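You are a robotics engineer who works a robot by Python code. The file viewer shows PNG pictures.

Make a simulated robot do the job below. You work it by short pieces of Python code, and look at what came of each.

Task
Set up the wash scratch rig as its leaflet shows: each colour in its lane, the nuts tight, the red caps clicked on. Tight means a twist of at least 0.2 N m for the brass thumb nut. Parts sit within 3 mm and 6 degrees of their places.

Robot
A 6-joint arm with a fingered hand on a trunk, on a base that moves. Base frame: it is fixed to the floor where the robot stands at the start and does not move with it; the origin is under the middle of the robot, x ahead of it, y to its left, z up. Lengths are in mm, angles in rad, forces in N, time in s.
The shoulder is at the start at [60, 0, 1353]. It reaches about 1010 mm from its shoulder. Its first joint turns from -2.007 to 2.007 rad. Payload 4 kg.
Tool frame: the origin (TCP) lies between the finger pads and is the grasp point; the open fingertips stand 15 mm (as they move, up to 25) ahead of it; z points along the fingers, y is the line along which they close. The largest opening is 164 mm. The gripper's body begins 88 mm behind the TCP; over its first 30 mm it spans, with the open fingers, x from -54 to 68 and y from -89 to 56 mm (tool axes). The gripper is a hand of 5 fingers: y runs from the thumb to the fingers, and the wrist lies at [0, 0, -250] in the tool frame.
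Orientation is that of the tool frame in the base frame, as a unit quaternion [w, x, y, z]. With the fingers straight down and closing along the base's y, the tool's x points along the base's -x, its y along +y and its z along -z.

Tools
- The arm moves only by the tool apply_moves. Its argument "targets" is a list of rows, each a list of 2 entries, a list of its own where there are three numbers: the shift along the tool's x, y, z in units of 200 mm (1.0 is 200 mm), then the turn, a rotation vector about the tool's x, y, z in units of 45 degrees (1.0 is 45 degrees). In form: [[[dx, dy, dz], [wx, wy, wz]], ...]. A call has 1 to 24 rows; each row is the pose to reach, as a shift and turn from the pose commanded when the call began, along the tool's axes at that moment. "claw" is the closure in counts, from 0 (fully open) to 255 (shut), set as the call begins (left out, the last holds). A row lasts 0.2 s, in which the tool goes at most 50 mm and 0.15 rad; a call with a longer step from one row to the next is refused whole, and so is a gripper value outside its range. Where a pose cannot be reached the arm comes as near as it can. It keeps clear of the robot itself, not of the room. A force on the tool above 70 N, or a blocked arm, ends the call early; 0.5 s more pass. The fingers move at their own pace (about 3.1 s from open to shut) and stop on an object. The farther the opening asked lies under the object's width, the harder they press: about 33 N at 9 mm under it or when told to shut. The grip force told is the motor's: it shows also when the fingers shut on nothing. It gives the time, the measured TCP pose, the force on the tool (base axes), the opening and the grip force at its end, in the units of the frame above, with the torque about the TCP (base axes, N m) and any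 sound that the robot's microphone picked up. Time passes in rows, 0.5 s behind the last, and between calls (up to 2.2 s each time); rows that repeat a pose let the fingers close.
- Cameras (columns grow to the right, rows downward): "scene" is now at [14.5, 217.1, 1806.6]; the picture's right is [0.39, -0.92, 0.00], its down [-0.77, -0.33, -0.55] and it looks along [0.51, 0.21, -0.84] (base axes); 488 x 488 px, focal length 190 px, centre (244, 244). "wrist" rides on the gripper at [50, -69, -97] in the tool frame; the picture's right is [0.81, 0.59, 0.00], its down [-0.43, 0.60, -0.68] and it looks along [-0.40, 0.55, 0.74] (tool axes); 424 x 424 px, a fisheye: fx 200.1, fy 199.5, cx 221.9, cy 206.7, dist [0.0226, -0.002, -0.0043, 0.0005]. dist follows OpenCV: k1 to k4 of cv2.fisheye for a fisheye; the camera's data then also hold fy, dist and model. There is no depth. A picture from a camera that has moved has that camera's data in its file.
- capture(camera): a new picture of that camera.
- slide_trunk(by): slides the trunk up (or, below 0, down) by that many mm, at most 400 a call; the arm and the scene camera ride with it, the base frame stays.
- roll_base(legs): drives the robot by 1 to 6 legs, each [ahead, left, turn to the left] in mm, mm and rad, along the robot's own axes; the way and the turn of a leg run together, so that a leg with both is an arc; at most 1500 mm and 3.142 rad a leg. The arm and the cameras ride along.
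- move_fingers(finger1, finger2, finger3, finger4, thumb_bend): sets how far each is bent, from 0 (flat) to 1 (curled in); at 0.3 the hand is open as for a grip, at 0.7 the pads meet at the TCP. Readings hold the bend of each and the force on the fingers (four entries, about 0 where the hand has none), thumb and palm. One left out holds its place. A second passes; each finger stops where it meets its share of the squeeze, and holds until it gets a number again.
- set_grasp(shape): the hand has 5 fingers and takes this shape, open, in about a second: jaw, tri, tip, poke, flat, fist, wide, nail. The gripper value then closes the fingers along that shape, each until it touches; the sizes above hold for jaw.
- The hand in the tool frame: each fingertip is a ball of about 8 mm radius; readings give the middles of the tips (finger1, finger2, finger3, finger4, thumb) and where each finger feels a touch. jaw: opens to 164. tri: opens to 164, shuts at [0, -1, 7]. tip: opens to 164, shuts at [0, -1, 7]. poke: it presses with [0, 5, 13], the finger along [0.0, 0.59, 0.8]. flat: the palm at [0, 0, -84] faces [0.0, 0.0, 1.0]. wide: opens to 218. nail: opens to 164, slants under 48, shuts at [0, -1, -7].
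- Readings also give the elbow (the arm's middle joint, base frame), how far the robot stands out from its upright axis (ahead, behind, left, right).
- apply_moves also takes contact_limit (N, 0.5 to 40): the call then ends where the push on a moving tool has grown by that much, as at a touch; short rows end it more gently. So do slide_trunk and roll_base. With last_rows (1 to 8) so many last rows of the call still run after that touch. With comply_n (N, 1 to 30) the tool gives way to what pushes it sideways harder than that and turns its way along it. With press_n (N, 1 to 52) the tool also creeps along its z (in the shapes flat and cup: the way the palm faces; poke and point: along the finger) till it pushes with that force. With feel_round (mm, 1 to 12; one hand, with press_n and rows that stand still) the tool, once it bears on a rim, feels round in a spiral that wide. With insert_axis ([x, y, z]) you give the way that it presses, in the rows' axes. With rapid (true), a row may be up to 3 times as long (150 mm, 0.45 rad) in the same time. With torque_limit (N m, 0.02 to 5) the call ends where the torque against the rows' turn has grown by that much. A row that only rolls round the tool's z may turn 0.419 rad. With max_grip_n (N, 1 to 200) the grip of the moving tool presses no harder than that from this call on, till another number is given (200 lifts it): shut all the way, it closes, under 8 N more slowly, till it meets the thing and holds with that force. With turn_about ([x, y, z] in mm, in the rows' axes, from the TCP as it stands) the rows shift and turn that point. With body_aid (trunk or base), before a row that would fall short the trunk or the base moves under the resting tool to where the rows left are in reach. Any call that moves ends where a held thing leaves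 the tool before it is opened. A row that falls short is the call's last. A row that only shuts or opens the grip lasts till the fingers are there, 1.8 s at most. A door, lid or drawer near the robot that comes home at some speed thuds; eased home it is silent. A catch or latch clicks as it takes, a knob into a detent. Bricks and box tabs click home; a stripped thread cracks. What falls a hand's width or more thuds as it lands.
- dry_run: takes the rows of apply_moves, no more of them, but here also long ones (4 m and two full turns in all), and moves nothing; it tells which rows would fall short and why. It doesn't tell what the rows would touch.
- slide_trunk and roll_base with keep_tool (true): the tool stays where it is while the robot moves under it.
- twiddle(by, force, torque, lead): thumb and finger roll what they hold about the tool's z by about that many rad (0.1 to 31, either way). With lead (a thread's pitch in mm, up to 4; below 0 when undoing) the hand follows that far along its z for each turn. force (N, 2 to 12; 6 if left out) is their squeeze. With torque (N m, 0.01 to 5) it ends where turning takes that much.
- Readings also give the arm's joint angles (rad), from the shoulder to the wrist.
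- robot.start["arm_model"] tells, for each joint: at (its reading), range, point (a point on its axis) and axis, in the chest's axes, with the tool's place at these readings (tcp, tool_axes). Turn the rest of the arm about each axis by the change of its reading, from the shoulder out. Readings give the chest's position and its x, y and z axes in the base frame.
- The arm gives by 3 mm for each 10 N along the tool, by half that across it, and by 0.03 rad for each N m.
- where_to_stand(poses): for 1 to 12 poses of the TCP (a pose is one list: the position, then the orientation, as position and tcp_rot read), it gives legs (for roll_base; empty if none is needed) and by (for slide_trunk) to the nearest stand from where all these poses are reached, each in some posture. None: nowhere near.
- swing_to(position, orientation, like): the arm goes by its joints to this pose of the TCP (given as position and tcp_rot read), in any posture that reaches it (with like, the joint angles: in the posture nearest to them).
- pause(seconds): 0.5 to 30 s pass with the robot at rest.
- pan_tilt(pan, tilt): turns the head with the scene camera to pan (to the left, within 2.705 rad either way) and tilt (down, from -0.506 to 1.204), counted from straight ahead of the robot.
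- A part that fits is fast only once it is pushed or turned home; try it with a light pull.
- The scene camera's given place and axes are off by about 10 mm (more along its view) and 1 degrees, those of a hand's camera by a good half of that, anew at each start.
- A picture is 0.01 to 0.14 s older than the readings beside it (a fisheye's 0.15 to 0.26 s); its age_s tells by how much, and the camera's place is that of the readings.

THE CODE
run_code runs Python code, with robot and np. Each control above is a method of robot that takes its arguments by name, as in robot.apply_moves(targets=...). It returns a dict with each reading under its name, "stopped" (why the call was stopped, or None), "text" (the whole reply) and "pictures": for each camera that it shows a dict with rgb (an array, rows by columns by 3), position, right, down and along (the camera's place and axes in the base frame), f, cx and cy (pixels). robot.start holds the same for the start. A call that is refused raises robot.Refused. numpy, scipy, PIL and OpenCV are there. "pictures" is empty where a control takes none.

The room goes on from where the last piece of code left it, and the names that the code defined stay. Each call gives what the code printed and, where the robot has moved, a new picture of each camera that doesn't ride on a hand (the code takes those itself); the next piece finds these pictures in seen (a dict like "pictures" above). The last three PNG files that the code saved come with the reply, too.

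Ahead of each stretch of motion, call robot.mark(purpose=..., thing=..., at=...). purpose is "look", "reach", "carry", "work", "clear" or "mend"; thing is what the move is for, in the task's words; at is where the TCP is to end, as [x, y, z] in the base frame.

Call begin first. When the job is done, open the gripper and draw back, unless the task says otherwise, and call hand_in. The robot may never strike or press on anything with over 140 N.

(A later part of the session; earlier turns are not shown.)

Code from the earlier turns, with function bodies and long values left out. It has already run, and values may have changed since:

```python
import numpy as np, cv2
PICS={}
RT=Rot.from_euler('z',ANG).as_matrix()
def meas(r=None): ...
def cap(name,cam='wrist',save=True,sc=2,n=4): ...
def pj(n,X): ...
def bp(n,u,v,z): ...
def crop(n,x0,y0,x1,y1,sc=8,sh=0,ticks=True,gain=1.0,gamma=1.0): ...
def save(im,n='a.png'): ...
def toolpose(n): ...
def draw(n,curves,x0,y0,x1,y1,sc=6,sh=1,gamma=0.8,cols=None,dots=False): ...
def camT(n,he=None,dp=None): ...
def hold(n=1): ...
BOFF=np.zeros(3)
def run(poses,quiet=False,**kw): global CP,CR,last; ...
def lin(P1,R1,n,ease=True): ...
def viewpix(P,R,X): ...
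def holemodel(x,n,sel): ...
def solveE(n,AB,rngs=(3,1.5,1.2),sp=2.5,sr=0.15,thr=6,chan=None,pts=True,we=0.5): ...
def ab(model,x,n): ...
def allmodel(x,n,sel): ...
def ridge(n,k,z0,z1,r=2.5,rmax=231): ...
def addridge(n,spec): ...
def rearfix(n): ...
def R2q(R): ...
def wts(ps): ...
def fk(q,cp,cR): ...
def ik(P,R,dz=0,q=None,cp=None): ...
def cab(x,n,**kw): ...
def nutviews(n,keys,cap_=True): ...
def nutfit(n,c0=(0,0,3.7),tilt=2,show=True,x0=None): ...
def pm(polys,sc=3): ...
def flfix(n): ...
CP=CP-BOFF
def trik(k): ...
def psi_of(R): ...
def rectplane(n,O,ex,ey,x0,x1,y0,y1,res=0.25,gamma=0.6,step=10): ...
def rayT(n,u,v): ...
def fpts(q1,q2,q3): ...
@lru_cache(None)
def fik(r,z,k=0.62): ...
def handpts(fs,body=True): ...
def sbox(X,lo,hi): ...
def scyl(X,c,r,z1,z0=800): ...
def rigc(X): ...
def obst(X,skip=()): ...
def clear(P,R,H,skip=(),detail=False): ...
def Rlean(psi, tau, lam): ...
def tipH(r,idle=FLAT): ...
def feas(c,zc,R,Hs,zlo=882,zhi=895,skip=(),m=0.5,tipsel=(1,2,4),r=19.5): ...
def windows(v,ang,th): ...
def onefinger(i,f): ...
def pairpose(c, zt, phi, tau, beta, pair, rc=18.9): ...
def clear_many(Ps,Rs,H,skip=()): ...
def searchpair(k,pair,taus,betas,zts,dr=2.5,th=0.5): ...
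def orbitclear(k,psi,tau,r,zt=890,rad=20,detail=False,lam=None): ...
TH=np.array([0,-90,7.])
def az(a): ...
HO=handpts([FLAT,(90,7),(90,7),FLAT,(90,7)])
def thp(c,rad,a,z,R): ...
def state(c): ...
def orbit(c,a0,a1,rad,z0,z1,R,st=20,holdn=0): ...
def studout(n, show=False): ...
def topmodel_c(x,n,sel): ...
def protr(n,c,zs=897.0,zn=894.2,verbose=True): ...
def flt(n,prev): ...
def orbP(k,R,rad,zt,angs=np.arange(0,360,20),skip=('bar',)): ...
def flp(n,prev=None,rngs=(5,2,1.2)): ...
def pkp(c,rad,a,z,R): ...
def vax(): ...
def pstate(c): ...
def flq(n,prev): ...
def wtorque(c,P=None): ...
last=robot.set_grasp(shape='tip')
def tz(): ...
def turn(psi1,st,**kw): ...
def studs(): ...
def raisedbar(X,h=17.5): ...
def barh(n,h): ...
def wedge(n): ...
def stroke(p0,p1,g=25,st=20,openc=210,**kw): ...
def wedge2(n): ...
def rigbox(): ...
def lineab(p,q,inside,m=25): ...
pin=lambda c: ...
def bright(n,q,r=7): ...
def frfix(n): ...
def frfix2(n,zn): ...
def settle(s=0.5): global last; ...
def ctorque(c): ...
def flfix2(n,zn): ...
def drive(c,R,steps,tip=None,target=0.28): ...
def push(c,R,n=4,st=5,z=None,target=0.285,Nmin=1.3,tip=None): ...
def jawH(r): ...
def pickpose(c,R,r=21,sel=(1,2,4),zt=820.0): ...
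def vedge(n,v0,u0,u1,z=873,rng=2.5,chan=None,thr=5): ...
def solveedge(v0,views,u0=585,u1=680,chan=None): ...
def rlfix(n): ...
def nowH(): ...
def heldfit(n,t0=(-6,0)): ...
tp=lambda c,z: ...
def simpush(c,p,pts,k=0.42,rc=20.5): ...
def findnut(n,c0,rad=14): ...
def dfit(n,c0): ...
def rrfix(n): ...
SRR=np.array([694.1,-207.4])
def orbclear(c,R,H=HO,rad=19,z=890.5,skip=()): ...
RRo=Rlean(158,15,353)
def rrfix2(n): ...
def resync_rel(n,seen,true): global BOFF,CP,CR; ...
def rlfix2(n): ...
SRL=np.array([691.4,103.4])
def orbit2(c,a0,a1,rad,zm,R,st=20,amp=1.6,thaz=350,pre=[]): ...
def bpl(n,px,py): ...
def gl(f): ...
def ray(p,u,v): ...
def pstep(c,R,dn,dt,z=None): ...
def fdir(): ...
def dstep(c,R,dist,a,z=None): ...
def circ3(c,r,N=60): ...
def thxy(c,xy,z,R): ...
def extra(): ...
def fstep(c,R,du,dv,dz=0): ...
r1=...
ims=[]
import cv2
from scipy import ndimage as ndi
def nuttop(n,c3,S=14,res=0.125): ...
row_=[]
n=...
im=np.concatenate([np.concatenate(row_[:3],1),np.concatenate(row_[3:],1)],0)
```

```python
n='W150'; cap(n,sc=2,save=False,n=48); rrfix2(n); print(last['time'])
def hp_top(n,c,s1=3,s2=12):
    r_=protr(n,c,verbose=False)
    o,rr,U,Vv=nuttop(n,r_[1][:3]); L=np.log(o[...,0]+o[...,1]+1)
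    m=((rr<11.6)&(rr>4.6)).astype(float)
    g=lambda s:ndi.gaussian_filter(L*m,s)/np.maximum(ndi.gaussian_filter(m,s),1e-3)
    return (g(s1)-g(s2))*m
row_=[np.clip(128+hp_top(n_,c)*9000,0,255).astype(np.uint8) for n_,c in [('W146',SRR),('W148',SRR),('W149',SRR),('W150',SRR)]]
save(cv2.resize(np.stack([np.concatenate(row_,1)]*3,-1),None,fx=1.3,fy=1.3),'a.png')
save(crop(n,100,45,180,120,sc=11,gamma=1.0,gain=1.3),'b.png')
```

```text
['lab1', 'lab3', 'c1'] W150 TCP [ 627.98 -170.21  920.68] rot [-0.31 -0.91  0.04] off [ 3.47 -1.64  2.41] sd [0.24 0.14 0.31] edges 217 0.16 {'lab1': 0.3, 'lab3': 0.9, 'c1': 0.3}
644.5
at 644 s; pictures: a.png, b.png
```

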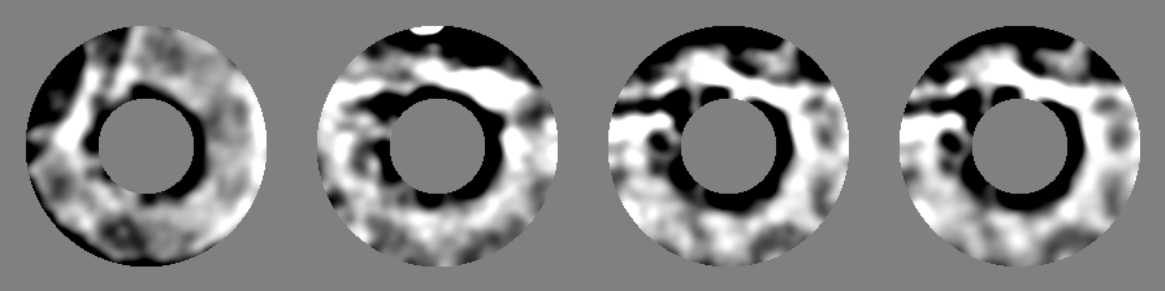

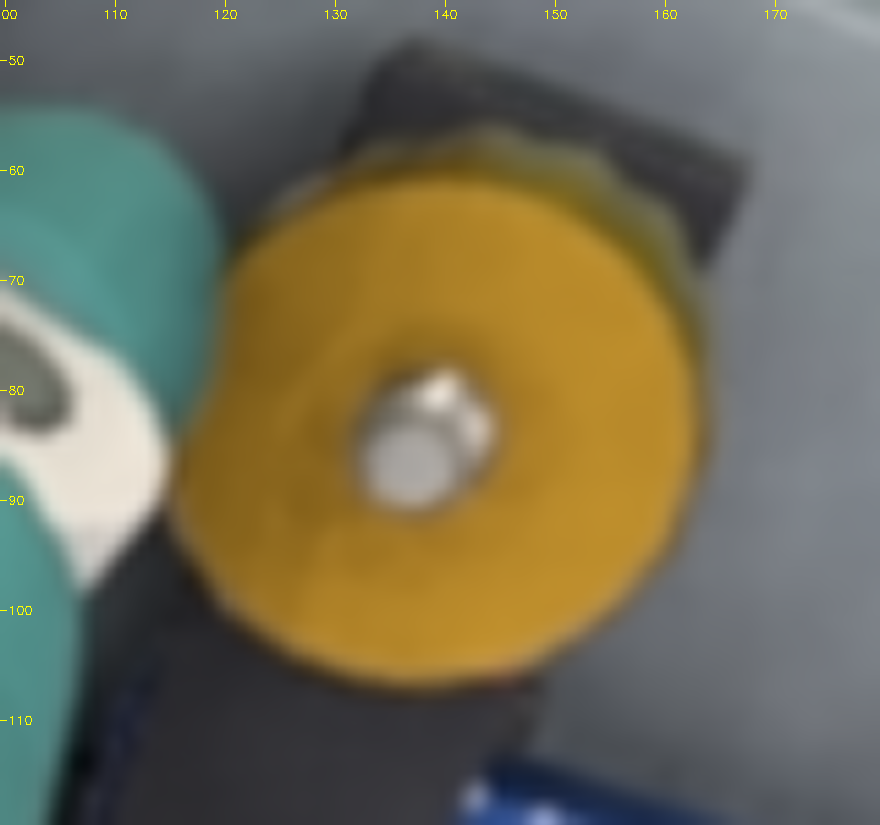

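```python
def polar(n,c,r0=5,r1=13.5):
    r_=protr(n,c,verbose=False); c3=r_[1][:3]
    A=np.radians(np.arange(360,0,-1.0)); Rr=np.arange(r0,r1,0.1); AA,RR_=np.meshgrid(A,Rr)
    X=np.stack([c3[0]+RR_*np.cos(AA),c3[1]+RR_*np.sin(AA),np.full_like(AA,c3[2])],-1)
    p=pj(n,X.reshape(-1,3)).reshape(AA.shape+(2,)); im=np.asarray(PICS[n]['rgb'],float)
    o=np.stack([ndi.map_coordinates(im[...,k],[p[...,1],p[...,0]],order=3) for k in range(3)],-1)
    L=np.log(o[...,0]+o[...,1]+1)
    return ndi.gaussian_filter(L,(2,2),mode=('nearest','wrap'))-ndi.gaussian_filter(L,(2,22),mode=('nearest','wrap'))
rows_=[]
for n_,c in [('W146',SRR),('W148',SRR),('W150',SRR),('W143',SRL),('W144',SRL),('W145',SRL)]:
    rows_.append(np.clip(128+polar(n_,c)*9000,0,255).astype(np.uint8)); rows_.append(np.zeros((3,360),np.uint8))
save(cv2.resize(np.stack([np.concatenate(rows_,0)]*3,-1),None,fx=3,fy=1.8),'a.png')
```

```text
at 644 s; pictures: a.png
```

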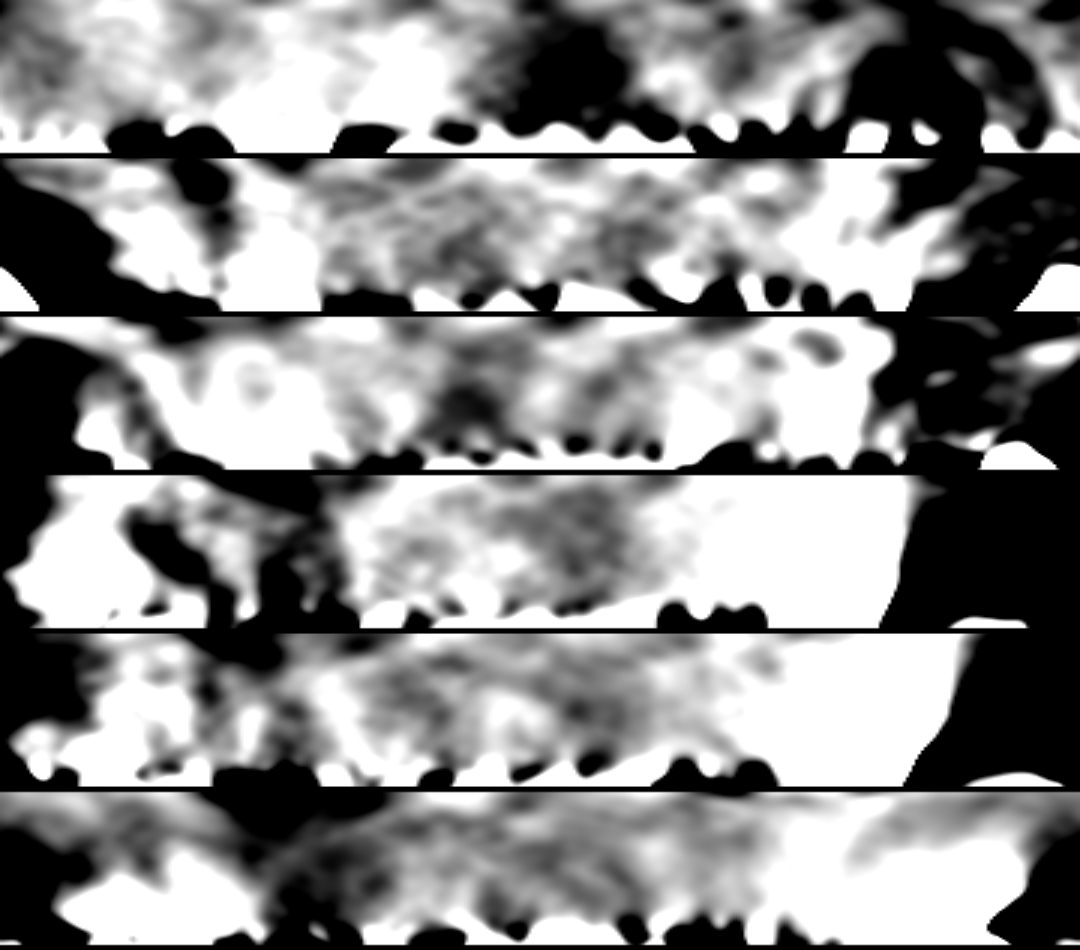

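```python
run(hold(2),max_grip_n=200,quiet=True); state(SRR); print(last['bend'],last['finger forces'],last['finger_force'],last['gripper_width'])
```

```text
tip r 17.2 az 10.0 z 893.5 defl [ 0.9 -2.8 -2.2] N 9.8 T -4.6 Fz -2.3 torque -0.059 touch [None, None, None, None, [2.9, -89.3, 6.1]]
[0.0, 0.3, 0.3, 0.0, 0.29] [0.1, 0.0, 0.1, 0.1, 11.8, 0.0] 0.0 163.7
at 645 s; pictures: scene
```

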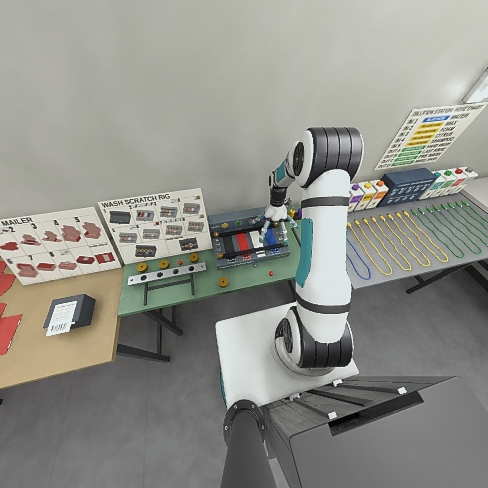

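```python
ps=[thp(SRR,15.5,27,888.5,RRo),thp(SRR,21,25,886.8,RRo),thp(SRR,16.5,24,886.3,RRo),thxy(SRR,(10.5,4),886,RRo),thxy(SRR,(6.5,1),886,RRo)]
print([round(float(clear(P_,R_,HO,skip=('nutRR','bar'))),1) for P_,R_ in ps+[thxy(SRR,(2.6,-12),886,RRo)]])
run(ps,quiet=True); print(last['stopped']); state(SRR); ctorque(SRR); print(fdir())
```

```text
[14.3, 9.1, 13.0, 12.7, 12.7, 12.7]
None
  tip r 17.7 az 29.0 z 890.1 defl [ 0.2 -0.8 -1. ] N 16.9 T 3.9 Fz 0.7 torque 0.049 touch [None, None, None, None, [3.0, -87.6, 7.1]]
  t 646.9 contact r 13.4 az 32 z 889.9 N 17.0 T 3.0 Fz 0.7 contact-based 0.039 wrist-based 0.016 others []
(np.float64(17.299999999999997), np.float64(41.85443343539054))
at 647 s; pictures: scene
```

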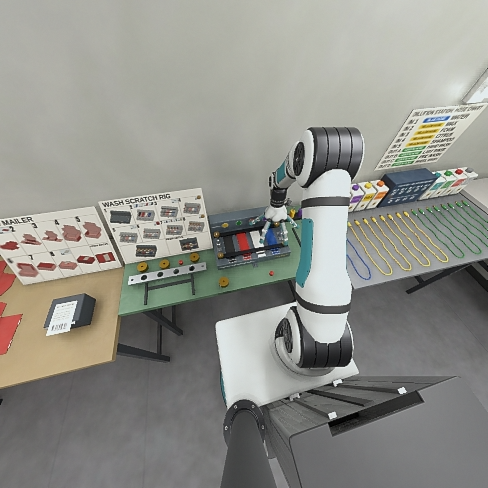

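```python
r1=fstep(SRR,RRo,-1.8,-4.6)
if r1[0]>15 and r1[1]>5: r1=fstep(SRR,RRo,-1.6,-3.8)
```

```text
step -1.8 -4.6 0 None F 19.2 dir 41
  tip r 18.3 az 12.9 z 892.1 defl [-0.4 -3.  -2. ] N 17.0 T 9.0 Fz -0.3 torque 0.114 touch [None, None, None, None, [2.7, -89.4, 4.6]]
  t 647.7 contact r 13.8 az 10 z 893.5 N 16.4 T 10.0 Fz -0.3 contact-based 0.126 wrist-based 0.115 others []
step -1.6 -3.8 0 None F 13.8 dir -18
  tip r 17.5 az -31.3 z 892.1 defl [-0.2 -4.2 -2.1] N 13.4 T 3.2 Fz 0.6 torque 0.041 touch [None, None, None, None, [-1.4, -88.4, 5.3]]
  t 648.6 contact r 11.6 az -30 z 892.9 N 13.4 T 3.0 Fz 0.6 contact-based 0.039 wrist-based 0.051 others []
at 649 s; pictures: scene
```

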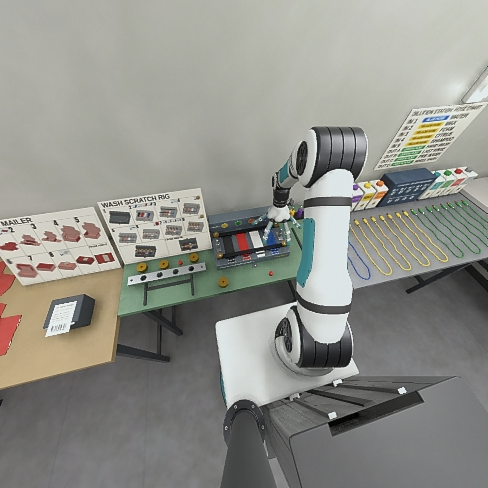

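```python
settle()
n='W151'; cap(n,sc=2,save=False,n=8)
rrfix2(n); r_=protr(n,SRR); print(camT(n)[0]); state(SRR); ctorque(SRR)
save(crop(n,90,45,190,145,sc=9,gamma=0.8),'b.png')
ims=[]
for n in ['W148','W150','W151']:
    r_=protr(n,SRR); c=r_[1][:2]; zn=r_[1][2]
    p0=pj(n,r_[1][:3]); box=(int(p0[0])-10,int(p0[1])-9,int(p0[0])+10,int(p0[1])+11)
    cur=[circ3(np.r_[c,zn+h],2.0) for h in (4.1,)]
    ims.append(np.array(draw(n,cur,*box,sc=20,gamma=0.9)))
save(np.concatenate(ims,1),'a.png')
```

```text
['lab1', 'lab3', 'c1'] W151 TCP [ 626.52 -184.18  920.05] rot [-0.49 -1.85  0.27] off [ 8.03 -2.51  4.79] sd [0.25 0.19 0.31] edges 213 0.12 {'lab1': 0.6, 'lab3': 0.9, 'c1': 0.8}
W151 stud [ 694.99 -207.82  897.      2.32] nut top [ 694.99 -207.82  894.49   12.58] protrusion 2.51
[ 688.18 -256.62 1000.73]
  tip r 17.7 az -32.8 z 892.1 defl [-0.2 -4.2 -2.1] N 14.6 T 4.0 Fz 0.0 torque 0.051 touch [None, None, None, None, [-0.6, -88.7, 4.8]]
  t 649.1 contact r 12.3 az -35 z 893.4 N 14.3 T 4.7 Fz 0.0 contact-based 0.059 wrist-based 0.058 others []
W148 stud [ 694.99 -207.86  897.      2.33] nut top [ 695.   -207.86  894.59   12.62] protrusion 2.41
W150 stud [ 694.99 -207.44  897.      2.35] nut top [ 695.   -207.44  894.35   12.6 ] protrusion 2.65
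W151 stud [ 694.99 -207.82  897.      2.32] nut top [ 694.99 -207.82  894.49   12.58] protrusion 2.51
at 649 s; pictures: scene, b.png, a.png
```

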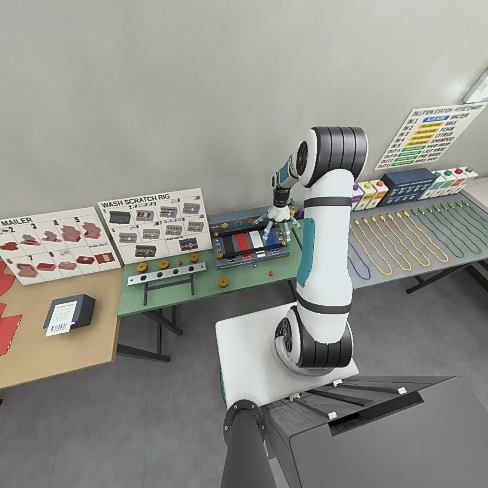

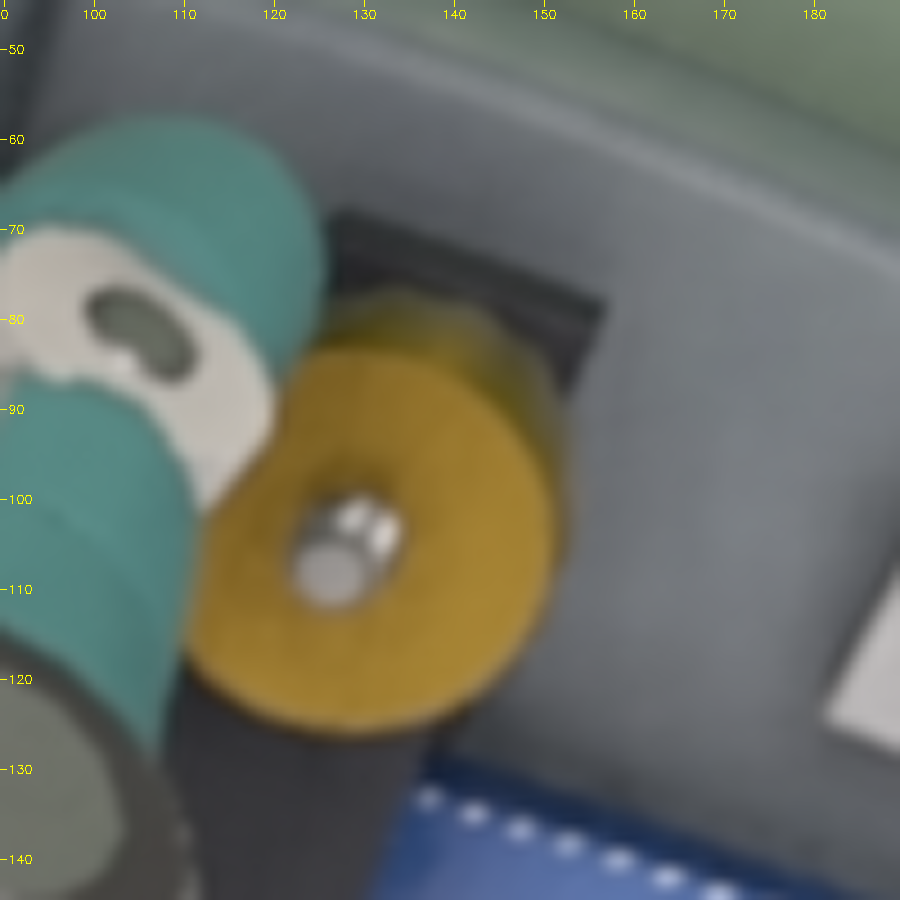

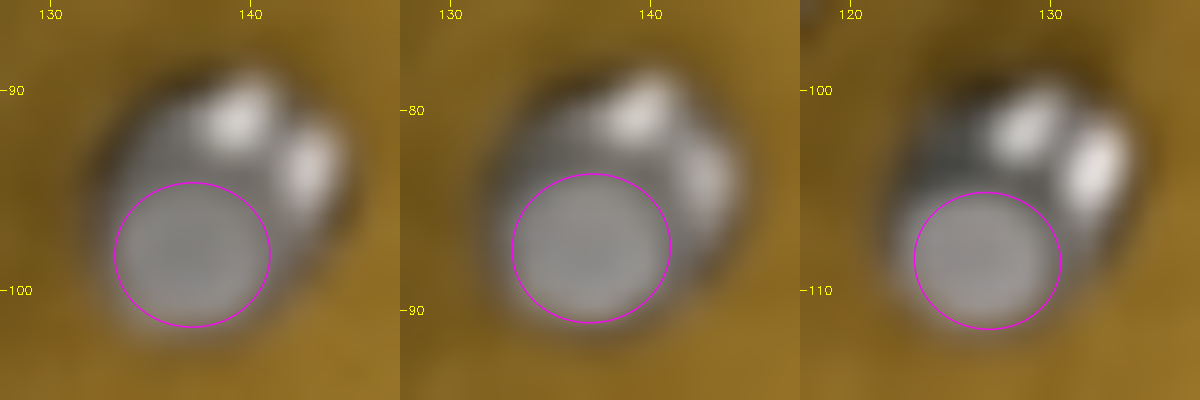

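```python
ps=[thxy(SRR,(11,-9),886.5,RRo)]+[thp(SRR,rr,a,zz,RRo) for rr,a,zz in [(21.5,-22,886.8),(22,2,886.8),(22,27,886.8),(21.5,50,887),(15,51,886.6),(8,53,886)]]+[thxy(SRR,(1.4,2.3),885.4,RRo),thxy(SRR,(-1.6,-1.6),885,RRo)]
print([round(float(clear(P_,R_,HO,skip=('nutRR','bar'))),1) for P_,R_ in ps+[thxy(SRR,(-4,-14),885,RRo)]])
run(ps,quiet=True); print(last['stopped']); state(SRR); ctorque(SRR); print(fdir())
```

```text
[13.2, 8.3, 6.2, 8.5, 9.9, 13.0, 12.7, 12.1, 11.7, 11.7]
None
  tip r 18.7 az 90.7 z 890.1 defl [0.2 3.9 0. ] N 31.3 T -3.4 Fz 5.1 torque -0.043 touch [None, None, None, None, [4.0, -90.8, 10.5]]
  t 651.4 contact r 14.0 az 81 z 885.7 N 31.4 T 1.9 Fz 5.1 contact-based 0.024 wrist-based 0.046 others []
(np.float64(31.493015098589716), np.float64(84.52851511034275))
at 651 s; pictures: scene
```

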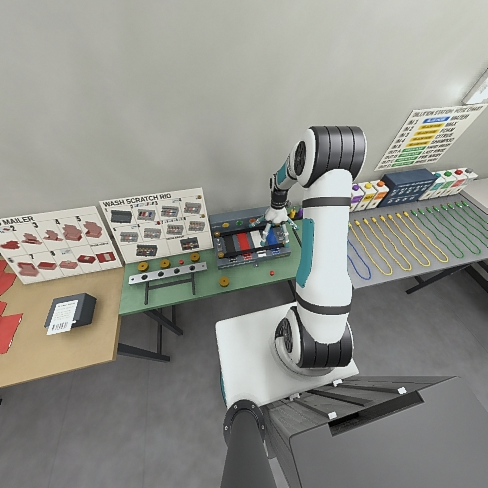

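```python
n='W152'; cap(n,sc=2,save=False,n=8)
rrfix2(n); r_=protr(n,SRR); print(camT(n)[0]); print(CP,meas()[0]-BOFF,last['fingertips'][4],last['touch'])
Ps,Rs=toolpose(n)[:2]
tipc=Ps+Rs@np.array(last['fingertips'][4]); tc=Ps+Rs@np.array(last['touch'][4]); print(tipc,tc)
cur=[circ3(np.r_[695,-207.7,894.5],12.65),circ3(tipc,8.3),circ3(tc,0.7)]
save(draw(n,cur,70,20,190,120,sc=8,gamma=0.7),'a.png')
```

```text
['lab1', 'lab3', 'c1'] W152 TCP [ 618.3  -162.89  918.6 ] rot [ 1.21 -1.48  4.17] off [ 4.51 12.97  4.34] sd [0.22 0.11 0.29] edges 214 0.16 {'lab1': 0.5, 'lab3': 0.8, 'c1': 0.5}
W152 stud [ 694.65 -208.    897.      2.56] nut top [ 694.67 -208.    898.39   12.22] protrusion -1.39
[ 685.39 -233.2   996.8 ]
[ 613.79 -175.87  914.26] [ 615.89 -163.51  917.47] [0.2, -86.1, 7.0] [None, None, None, None, [4.0, -90.8, 10.5]]
[ 696.26 -188.61  891.7 ] [ 698.65 -193.52  887.35]
at 651 s; pictures: a.png
```

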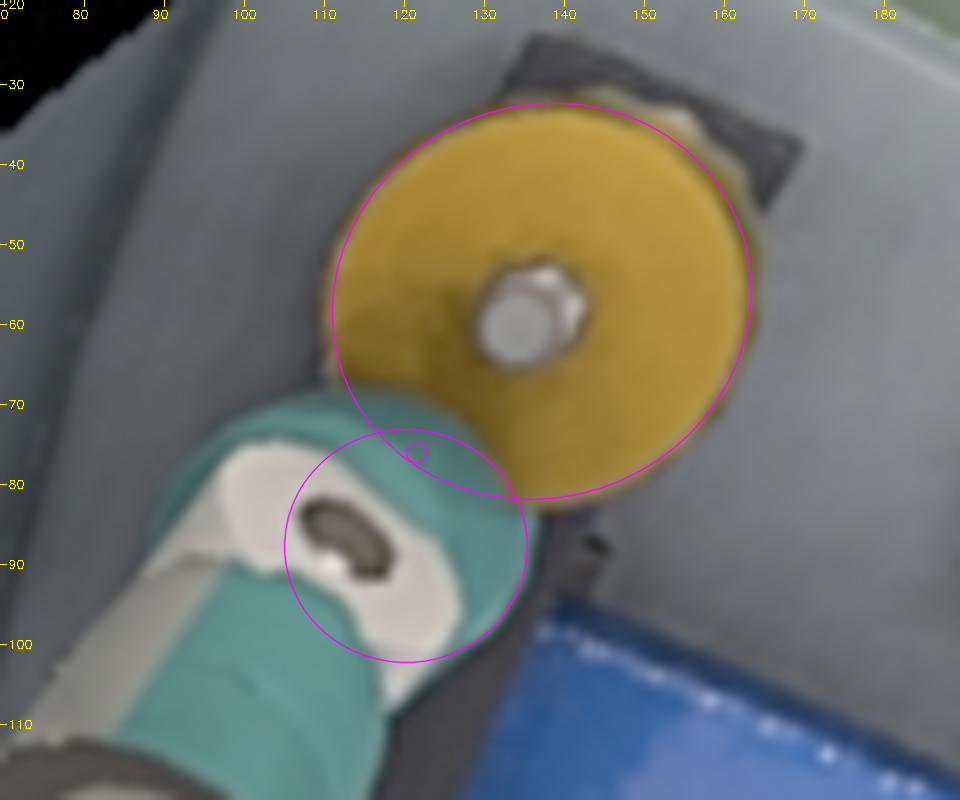

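```python
def rd(c,show=True):
    mp,mR=meas(); P=mp-BOFF; Tt=P+mR@np.array(last['fingertips'][4]); F=RT.T@np.array(last.get('mean force',last['ft_force'])); Tq=RT.T@np.array(last['wrist_torque'])
    d=Tt[:2]-c; a=np.degrees(np.arctan2(d[1],d[0])); t=(last.get('touch') or [None]*5)[4]
    C=None if t is None else P+mR@np.array(t); ac=a if C is None else np.degrees(np.arctan2(C[1]-c[1],C[0]-c[0]))
    am=a+0.5*((ac-a+180)%360-180); nn=az(am)[:2]; tt=np.array([nn[1],-nn[0]])
    N_=F[:2]@nn; T_=-F[:2]@tt; e=P[:2]-c; w=Tq[2]+(e[0]*F[1]-e[1]*F[0])/1000
    if show: print('t %.1f tip r %.1f az %.0f z %.1f | con'%(last['time'],np.linalg.norm(d),a,Tt[2]),'-' if C is None else 'r %.1f az %.0f z %.1f'%(np.linalg.norm(C[:2]-c),ac,C[2]),'| N %.1f T %.1f Fz %.1f tq %.3f wrist %.3f'%(N_,T_,F[2],T_*0.0127,w),last['stopped'] or '')
    return dict(N=N_,T=T_,Fz=F[2],z=Tt[2],a=am,nn=nn,tt=tt,w=w)
def roll(c,R,n,dt=2.5,ratio=0.5,Nmin=13,Nmax=44,target=0.29,zt=890.3,amin=-60,rows=3):
    s=rd(c,False)
    for i in range(n):
        Ns=np.clip((s['T']+0.7*dt)/ratio,Nmin,Nmax); dn=np.clip((Ns-s['N'])/1.5,-2,4)
        dz=np.clip(0.4*(zt-s['z'])+0.12*s['Fz'],-1,1)
        P=CP+np.r_[dt*s['tt']-dn*s['nn'],dz]
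        run(lin(P,R,rows,ease=False),quiet=True); s0=s; s=rd(c)
        if last['stopped'] or (s['T']*0.0127+s['w'])/2>target or s['a']<amin or (s0['T']>8 and s['T']<0.5*s0['T']): break
    return s
ps=[thxy(SRR,(1.2,3),886.5,RRo),thxy(SRR,(4,7),887.3,RRo),thxy(SRR,(6.5,8),887.3,RRo),thxy(SRR,(8.5,7.5),887.2,RRo)]
run(ps,quiet=True); s=rd(SRR)
s=roll(SRR,RRo,3)
```

```text
t 652.6 tip r 19.9 az 89 z 889.9 | con r 16.9 az 77 z 885.4 | N 17.0 T 4.9 Fz 4.2 tq 0.063 wrist 0.033 
t 653.8 tip r 19.7 az 20 z 890.7 | con r 12.9 az 19 z 892.6 | N 1.2 T -0.0 Fz 0.6 tq -0.001 wrist -0.013 
t 654.9 tip r 18.0 az 22 z 890.8 | con r 12.7 az 24 z 892.8 | N 9.3 T 0.6 Fz 0.5 tq 0.008 wrist 0.064 
t 656.0 tip r 16.5 az 20 z 891.7 | con r 11.8 az 20 z 893.6 | N 16.2 T 2.3 Fz -1.0 tq 0.029 wrist -0.048
at 656 s; pictures: scene
```

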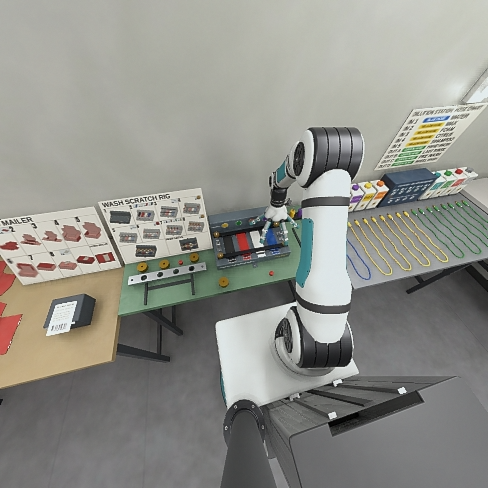

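```python
s=roll(SRR,RRo,5,dt=2.2,ratio=0.42,zt=890.0); print(last['fingertips'][4],CP+RRo@TH-np.r_[SRR,0])
```

```text
t 657.1 tip r 17.9 az 25 z 890.4 | con r 13.3 az 21 z 892.2 | N 14.6 T 1.7 Fz 1.1 tq 0.022 wrist 0.058 
t 658.2 tip r 17.7 az 20 z 891.6 | con r 13.3 az 20 z 891.4 | N 14.8 T 5.3 Fz -0.4 tq 0.068 wrist -0.001 
t 659.3 tip r 17.5 az 18 z 890.8 | con r 13.5 az 15 z 890.8 | N 13.0 T 7.9 Fz 0.5 tq 0.100 wrist 0.141 
t 660.4 tip r 18.6 az -18 z 888.5 | con r 13.8 az -22 z 891.0 | N 8.5 T 6.4 Fz 2.3 tq 0.081 wrist 0.154 
t 661.5 tip r 17.3 az -35 z 890.6 | con r 11.3 az -40 z 892.6 | N 11.7 T 4.6 Fz -0.5 tq 0.058 wrist 0.099 
[-0.2, -94.8, 4.9] [  3.54  -7.14 886.74]
at 662 s; pictures: scene
```

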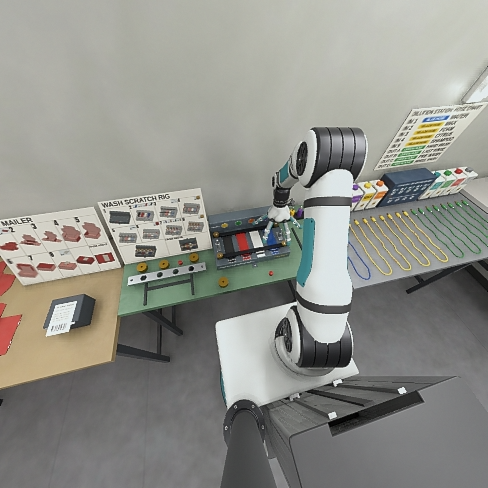

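```python
c0=20.0*az(44)[:2]; ex=az(68)[:2]
ps=[thxy(SRR,(8,-8.5),886.8,RRo),thxy(SRR,(13,-10),887,RRo)]+[thp(SRR,rr,a,zz,RRo) for rr,a,zz in [(21,-30,887.3),(24.5,-17,887.5),(25,0,887.5),(25,17,887.5),(25,33,887.5),(24.5,47,887.5)]]
ps+=[thxy(SRR,c0-d*ex,z_,RRo) for d,z_ in [(-2,887.5),(1,887.4),(5,887.1),(9,886.7),(13,886.3),(16,886)]]
print([round(float(clear(P_,R_,HO,skip=('nutRR','bar'))),1) for P_,R_ in ps+[thxy(SRR,c0-33*ex,886,RRo)]])
run(ps,quiet=True); s=rd(SRR); print(fdir(),last['fingertips'][4])
```

```text
[13.5, 13.7, 10.1, 4.8, 3.2, 4.2, 7.1, 9.9, 10.9, 12.6, 13.8, 13.4, 13.0, 12.7, 12.7]
t 664.8 tip r 18.4 az 10 z 890.3 | con r 13.8 az 10 z 891.2 | N 10.0 T 6.0 Fz 0.1 tq 0.076 wrist 0.178 
(np.float64(11.700427342623003), np.float64(40.91180913757895)) [0.2, -95.1, 4.3]
at 665 s; pictures: scene
```

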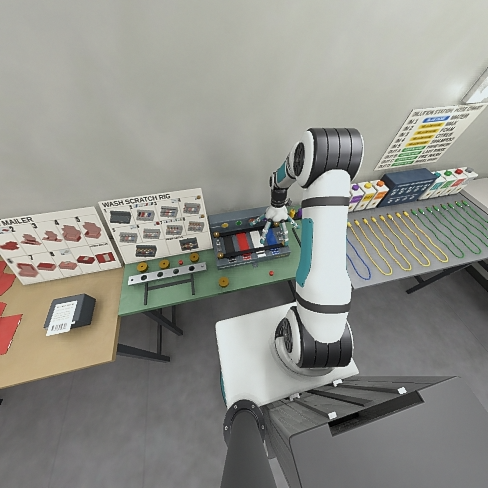

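```python
settle()
n='W153'; cap(n,sc=2,save=False,n=8)
rrfix2(n); print(camT(n)[0]); s=rd(SRR); print(last['fingertips'][4])
ims=[]
for n in ['W148','W150','W153']:
    r_=protr(n,SRR); c=r_[1][:2]; zn=r_[1][2]
    p0=pj(n,r_[1][:3]); box=(int(p0[0])-10,int(p0[1])-9,int(p0[0])+10,int(p0[1])+11)
    cur=[circ3(np.r_[c,zn+h],2.0) for h in (4.1,)]
    ims.append(np.array(draw(n,cur,*box,sc=20,gamma=0.9)))
save(np.concatenate(ims,1),'a.png')
save(crop(n,90,35,190,135,sc=9,gamma=0.8),'b.png')
```

```text
['lab1', 'lab3', 'c1'] W153 TCP [ 629.07 -172.11  918.72] rot [ 0.19 -1.26  1.89] off [5.29 3.09 3.46] sd [0.29 0.15 0.32] edges 215 0.16 {'lab1': 0.7, 'lab3': 0.8, 'c1': 0.9}
[ 693.61 -243.68  997.91]
t 665.3 tip r 18.4 az 14 z 890.1 | con r 14.0 az 11 z 890.9 | N 12.1 T 6.3 Fz -0.6 tq 0.080 wrist 0.126 
[0.0, -93.5, 5.2]
W148 stud [ 694.99 -207.86  897.      2.33] nut top [ 695.   -207.86  894.59   12.62] protrusion 2.41
W150 stud [ 694.99 -207.44  897.      2.35] nut top [ 695.   -207.44  894.35   12.6 ] protrusion 2.65
W153 stud [ 695.42 -207.78  897.      2.25] nut top [ 695.43 -207.78  894.76   12.65] protrusion 2.24
at 665 s; pictures: scene, a.png, b.png
```

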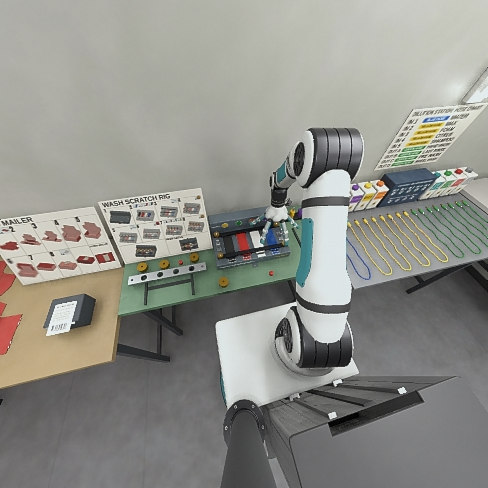

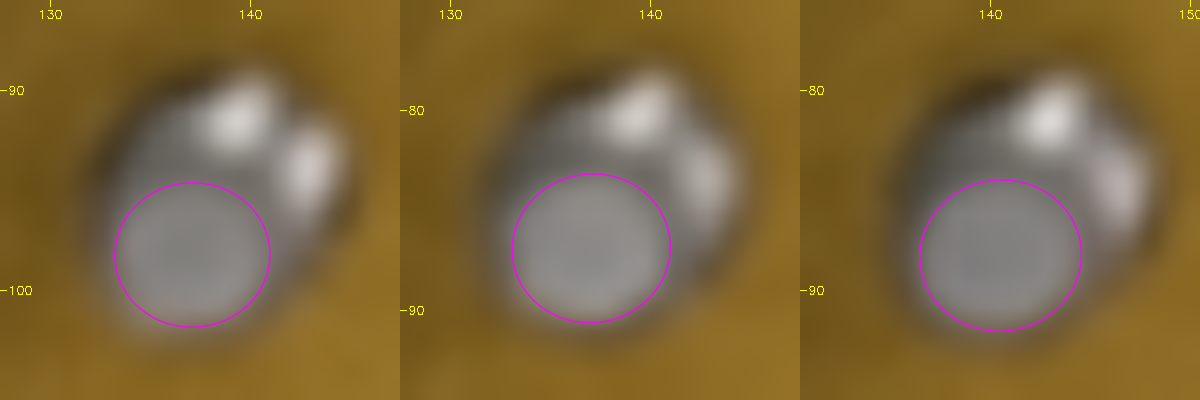

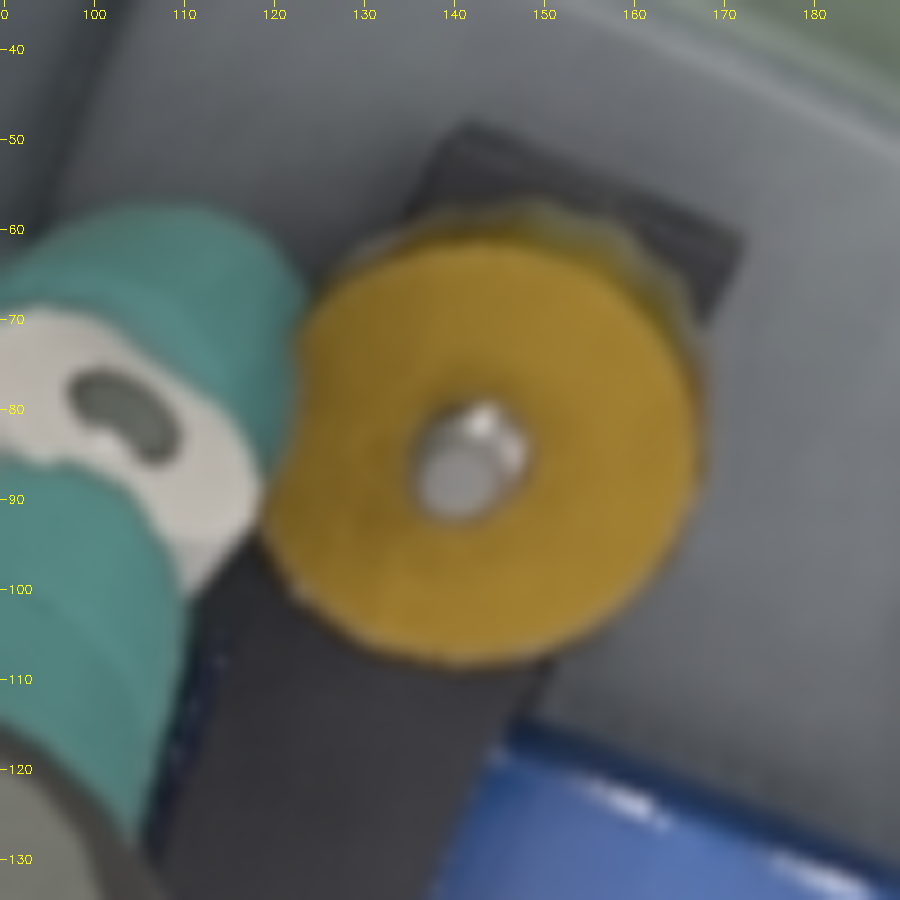

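```python
def footstrip(n,c,dz=-12,a0=170,a1=350):
    r_=protr(n,c,verbose=False); c3=r_[1][:3].copy()
    if c is SRR: c3[2]=894.5; c3[:2]=bp(n,*pj(n,r_[1][:3]),894.5)[:2]
    A=np.radians(np.arange(a1,a0,-0.25)); Rr=np.arange(8,16,0.08); AA,RR_=np.meshgrid(A,Rr)
    X=np.stack([c3[0]+RR_*np.cos(AA),c3[1]+RR_*np.sin(AA),np.full_like(AA,c3[2]+dz)],-1)
    p=pj(n,X.reshape(-1,3)).reshape(AA.shape+(2,)); im=np.asarray(PICS[n]['rgb'],float)
    o=np.stack([ndi.map_coordinates(im[...,k],[p[...,1],p[...,0]],order=3) for k in range(3)],-1)
    return np.clip(255*(np.clip(o,0,255)/160)**0.9,0,255).astype(np.uint8)
rows_=[]
for n_ in ['W146','W148','W150','W151','W152','W153']:
    rows_.append(footstrip(n_,SRR)); rows_.append(np.full((3,720,3),255,np.uint8))
save(cv2.resize(np.concatenate(rows_,0),None,fx=1.5,fy=1.5),'a.png')
```

```text
at 665 s; pictures: a.png
```

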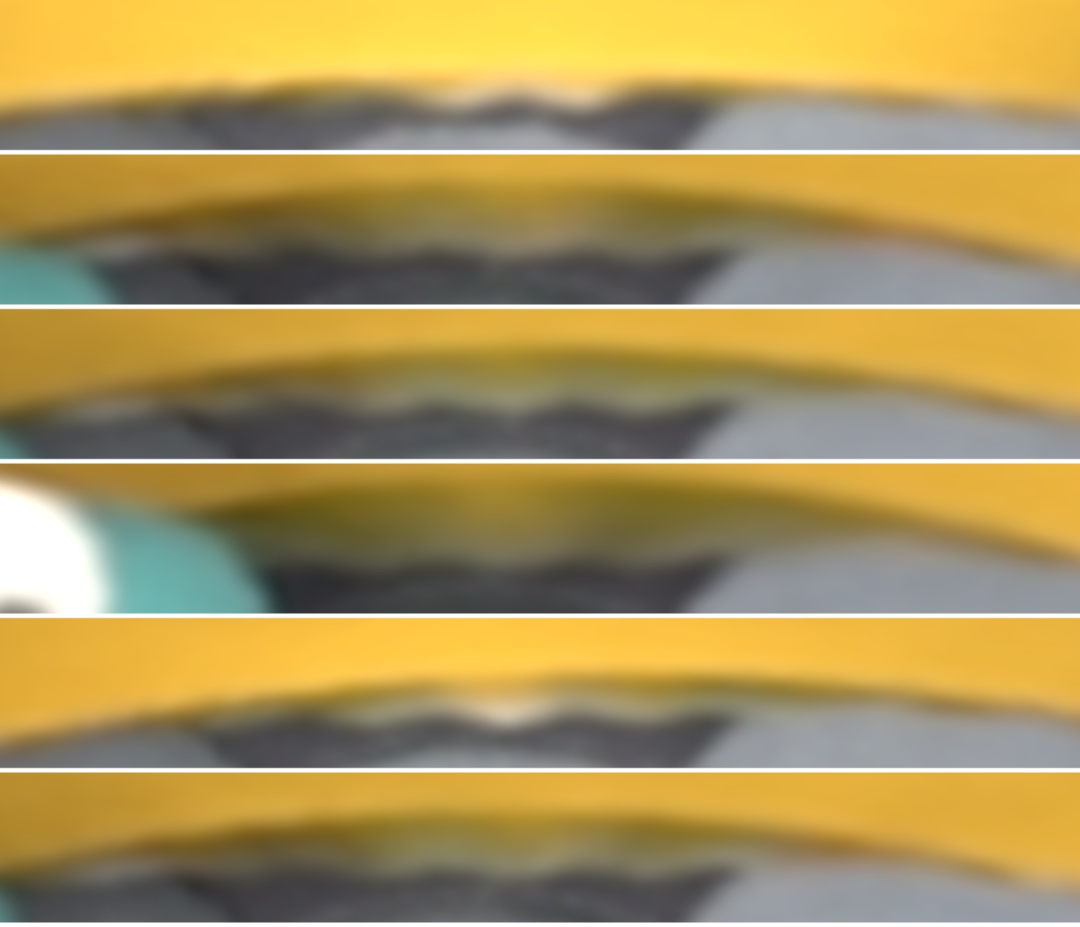

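```python
ps=[thxy(SRR,(13,1.5),886.8,RRo)]+[thp(SRR,rr,a,zz,RRo) for rr,a,zz in [(19,13,887.5),(24,22,888.3),(25,38,888.8),(25,54,889),(25,70,889),(24,84,889),(19,85,888.8),(13,82,888.6)]]
ps+=[thxy(SRR,xy,z_,RRo) for xy,z_ in [((2.6,6.5),888.2),((3.4,1),887.8),((4.1,-4),887.5),((4.6,-7.5),887.3)]]
print([round(float(clear(P_,R_,HO,skip=('nutRR','bar'))),1) for P_,R_ in ps+[thxy(SRR,(12,-11),887,RRo)]])
run(ps,quiet=True); s=rd(SRR); print(fdir(),last['fingertips'][4])
```

```text
[13.5, 9.6, 5.9, 8.4, 9.7, 8.3, 8.2, 9.9, 13.4, 14.9, 14.5, 14.2, 14.0, 13.7]
t 668.4 tip r 18.2 az 89 z 890.9 | con r 12.9 az 75 z 886.5 | N 47.0 T 5.3 Fz 8.0 tq 0.067 wrist 0.079 
(np.float64(47.2725078666237), np.float64(88.46022353415839)) [0.6, -81.6, 9.6]
at 668 s; pictures: scene
```

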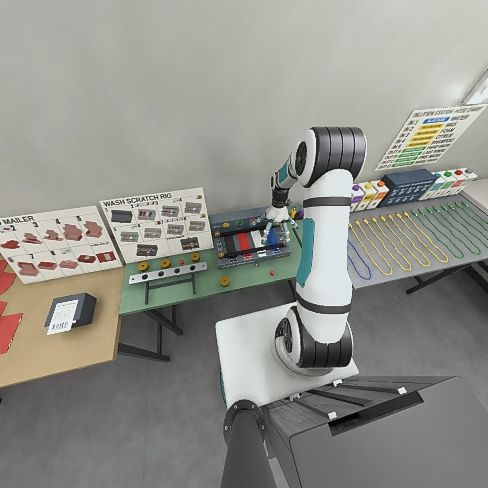

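```python
def ramp(c,R,d,rows=3):
    run(lin(CP+np.array(d,float),R,rows,ease=False),quiet=True); s=rd(c); print('   F %.1f dir %.0f'%fdir(),last['fingertips'][4]); return s
s=ramp(SRR,RRo,(3,0.5,2.2))
if s['N']>30 and s['w']<0.2: s=ramp(SRR,RRo,(2.2,0,0.12*s['Fz']))
```

```text
t 669.7 tip r 17.4 az -35 z 891.8 | con r 11.5 az -33 z 892.5 | N 3.2 T -0.7 Fz -0.3 tq -0.009 wrist -0.008 
   F 3.3 dir -46 [-0.2, -95.3, 4.5]
at 670 s; pictures: scene
```

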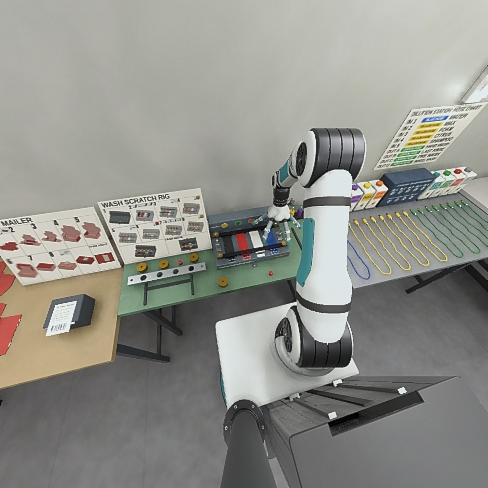

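```python
settle()
n='W154'; cap(n,sc=2,save=False,n=8)
rrfix2(n); s=rd(SRR)
rows_=[]
for n_ in ['W146','W148','W151','W153','W154']:
    rows_.append(footstrip(n_,SRR)); rows_.append(np.full((3,720,3),255,np.uint8))
save(cv2.resize(np.concatenate(rows_,0),None,fx=1.5,fy=1.5),'a.png')
rows_=[]
for n_ in ['W140','W141','W142','W143','W144','W145']:
    try: rows_.append(footstrip(n_,SRL)); rows_.append(np.full((3,720,3),255,np.uint8))
    except Exception as e: print(n_,e)
save(cv2.resize(np.concatenate(rows_,0),None,fx=1.5,fy=1.5),'b.png')
```

```text
['lab1', 'lab3', 'c1'] W154 TCP [ 627.45 -184.34  921.59] rot [-0.43 -0.82 -0.26] off [ 4.46 -3.08  2.83] sd [0.25 0.18 0.3 ] edges 217 0.15 {'lab1': 0.4, 'lab3': 0.8, 'c1': 0.7}
t 670.2 tip r 16.8 az -40 z 893.1 | con r 11.8 az -39 z 895.1 | N 4.3 T 0.4 Fz 0.1 tq 0.005 wrist -0.056
at 670 s; pictures: scene, a.png, b.png
```

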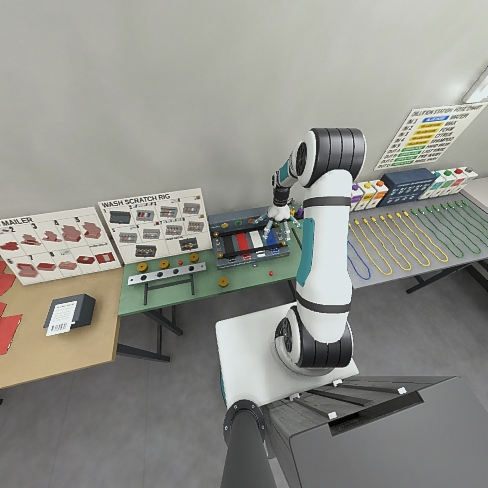

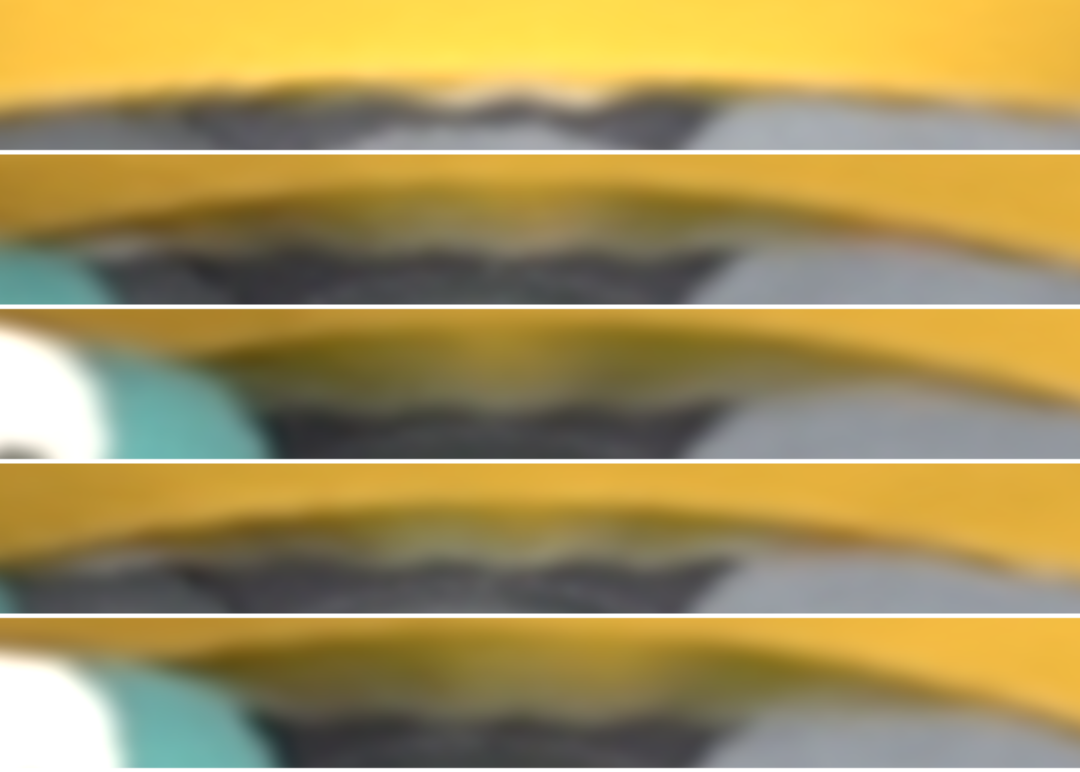

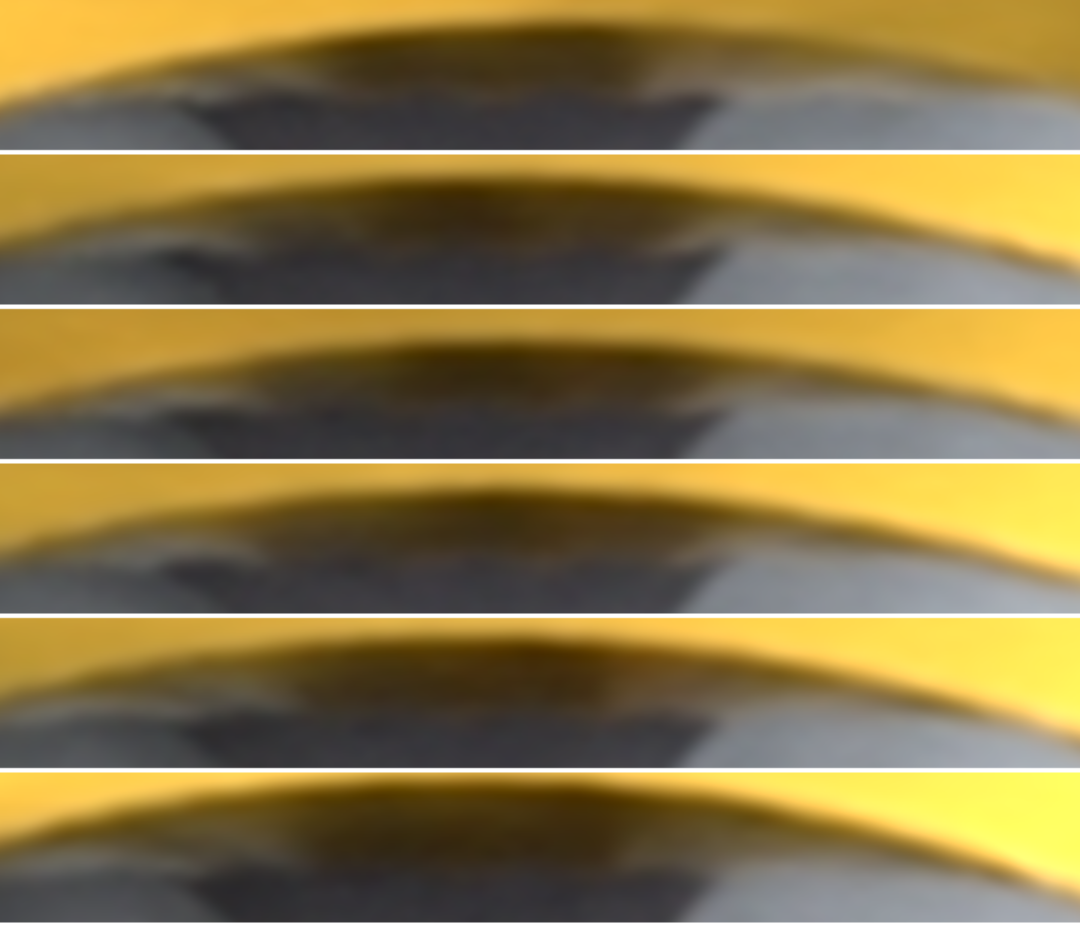

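```python
def servo(c,R,n,Nt=42,Tt=22,rmax=0.56,zt=888.8,rows=4,k=1.5):
    s=rd(c,False)
    for i in range(n):
        dn=np.clip((Nt-s['N'])/k*0.7,-2,4.5)
        Ts=0.2*(s['N']+dn*k*0.7) if s['N']<0.85*Nt else min(Tt,rmax*s['N'])
        dt=np.clip((Ts-s['T'])/k,-2,2.4)
        dz=np.clip(0.5*(zt-s['z'])+0.12*s['Fz']-0.12*dn,-1.5,1.2)
        P=CP+np.r_[dt*s['tt']-dn*s['nn'],dz]
        run(lin(P,R,rows,ease=False),quiet=True); s0=s; s=rd(c); print('    defl',np.array(last['fingertips'][4])-TH,'cmd',CP+R@TH-np.r_[c,0])
        if last['stopped'] or s['T']>=Tt-1 or abs(s['a']-s0['a'])>20 or s['N']<0.6*s0['N']: break
    return s
ps=[thxy(SRR,(13,-8),888,RRo)]+[thp(SRR,rr,a,zz,RRo) for rr,a,zz in [(20,-24,887),(23.5,-12,886.3),(23,0,886),(20,1,885.8),(17,1,885.5),(15,1,885.3),(13.5,1,885.1),(12,0,884.9),(10.7,-1,884.7),(9.5,-3,884.5),(8.5,-5,884.3),(7.5,-8,884.2)]]
run(ps,quiet=True); s=rd(SRR); print(np.array(last['fingertips'][4])-TH)
s=servo(SRR,RRo,2)
```

```text
t 673.3 tip r 18.0 az -5 z 890.0 | con r 13.0 az -3 z 891.1 | N 12.1 T 0.9 Fz 0.4 tq 0.011 wrist 0.029 
[-0.3 -4.  -2.3]
t 674.6 tip r 15.5 az -7 z 887.9 | con r 11.8 az -4 z 891.7 | N 21.1 T 1.8 Fz -0.5 tq 0.023 wrist -0.039 
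    defl [ 0.1 -4.5 -1.5] cmd [  2.82  -2.39 883.09]
t 675.9 tip r 16.2 az -19 z 888.7 | con r 12.0 az -17 z 891.6 | N 25.5 T 7.2 Fz -1.7 tq 0.091 wrist 0.087 
    defl [ 0.1 -4.5 -1.5] cmd [ -1.87  -4.16 882.93]
at 676 s; pictures: scene
```

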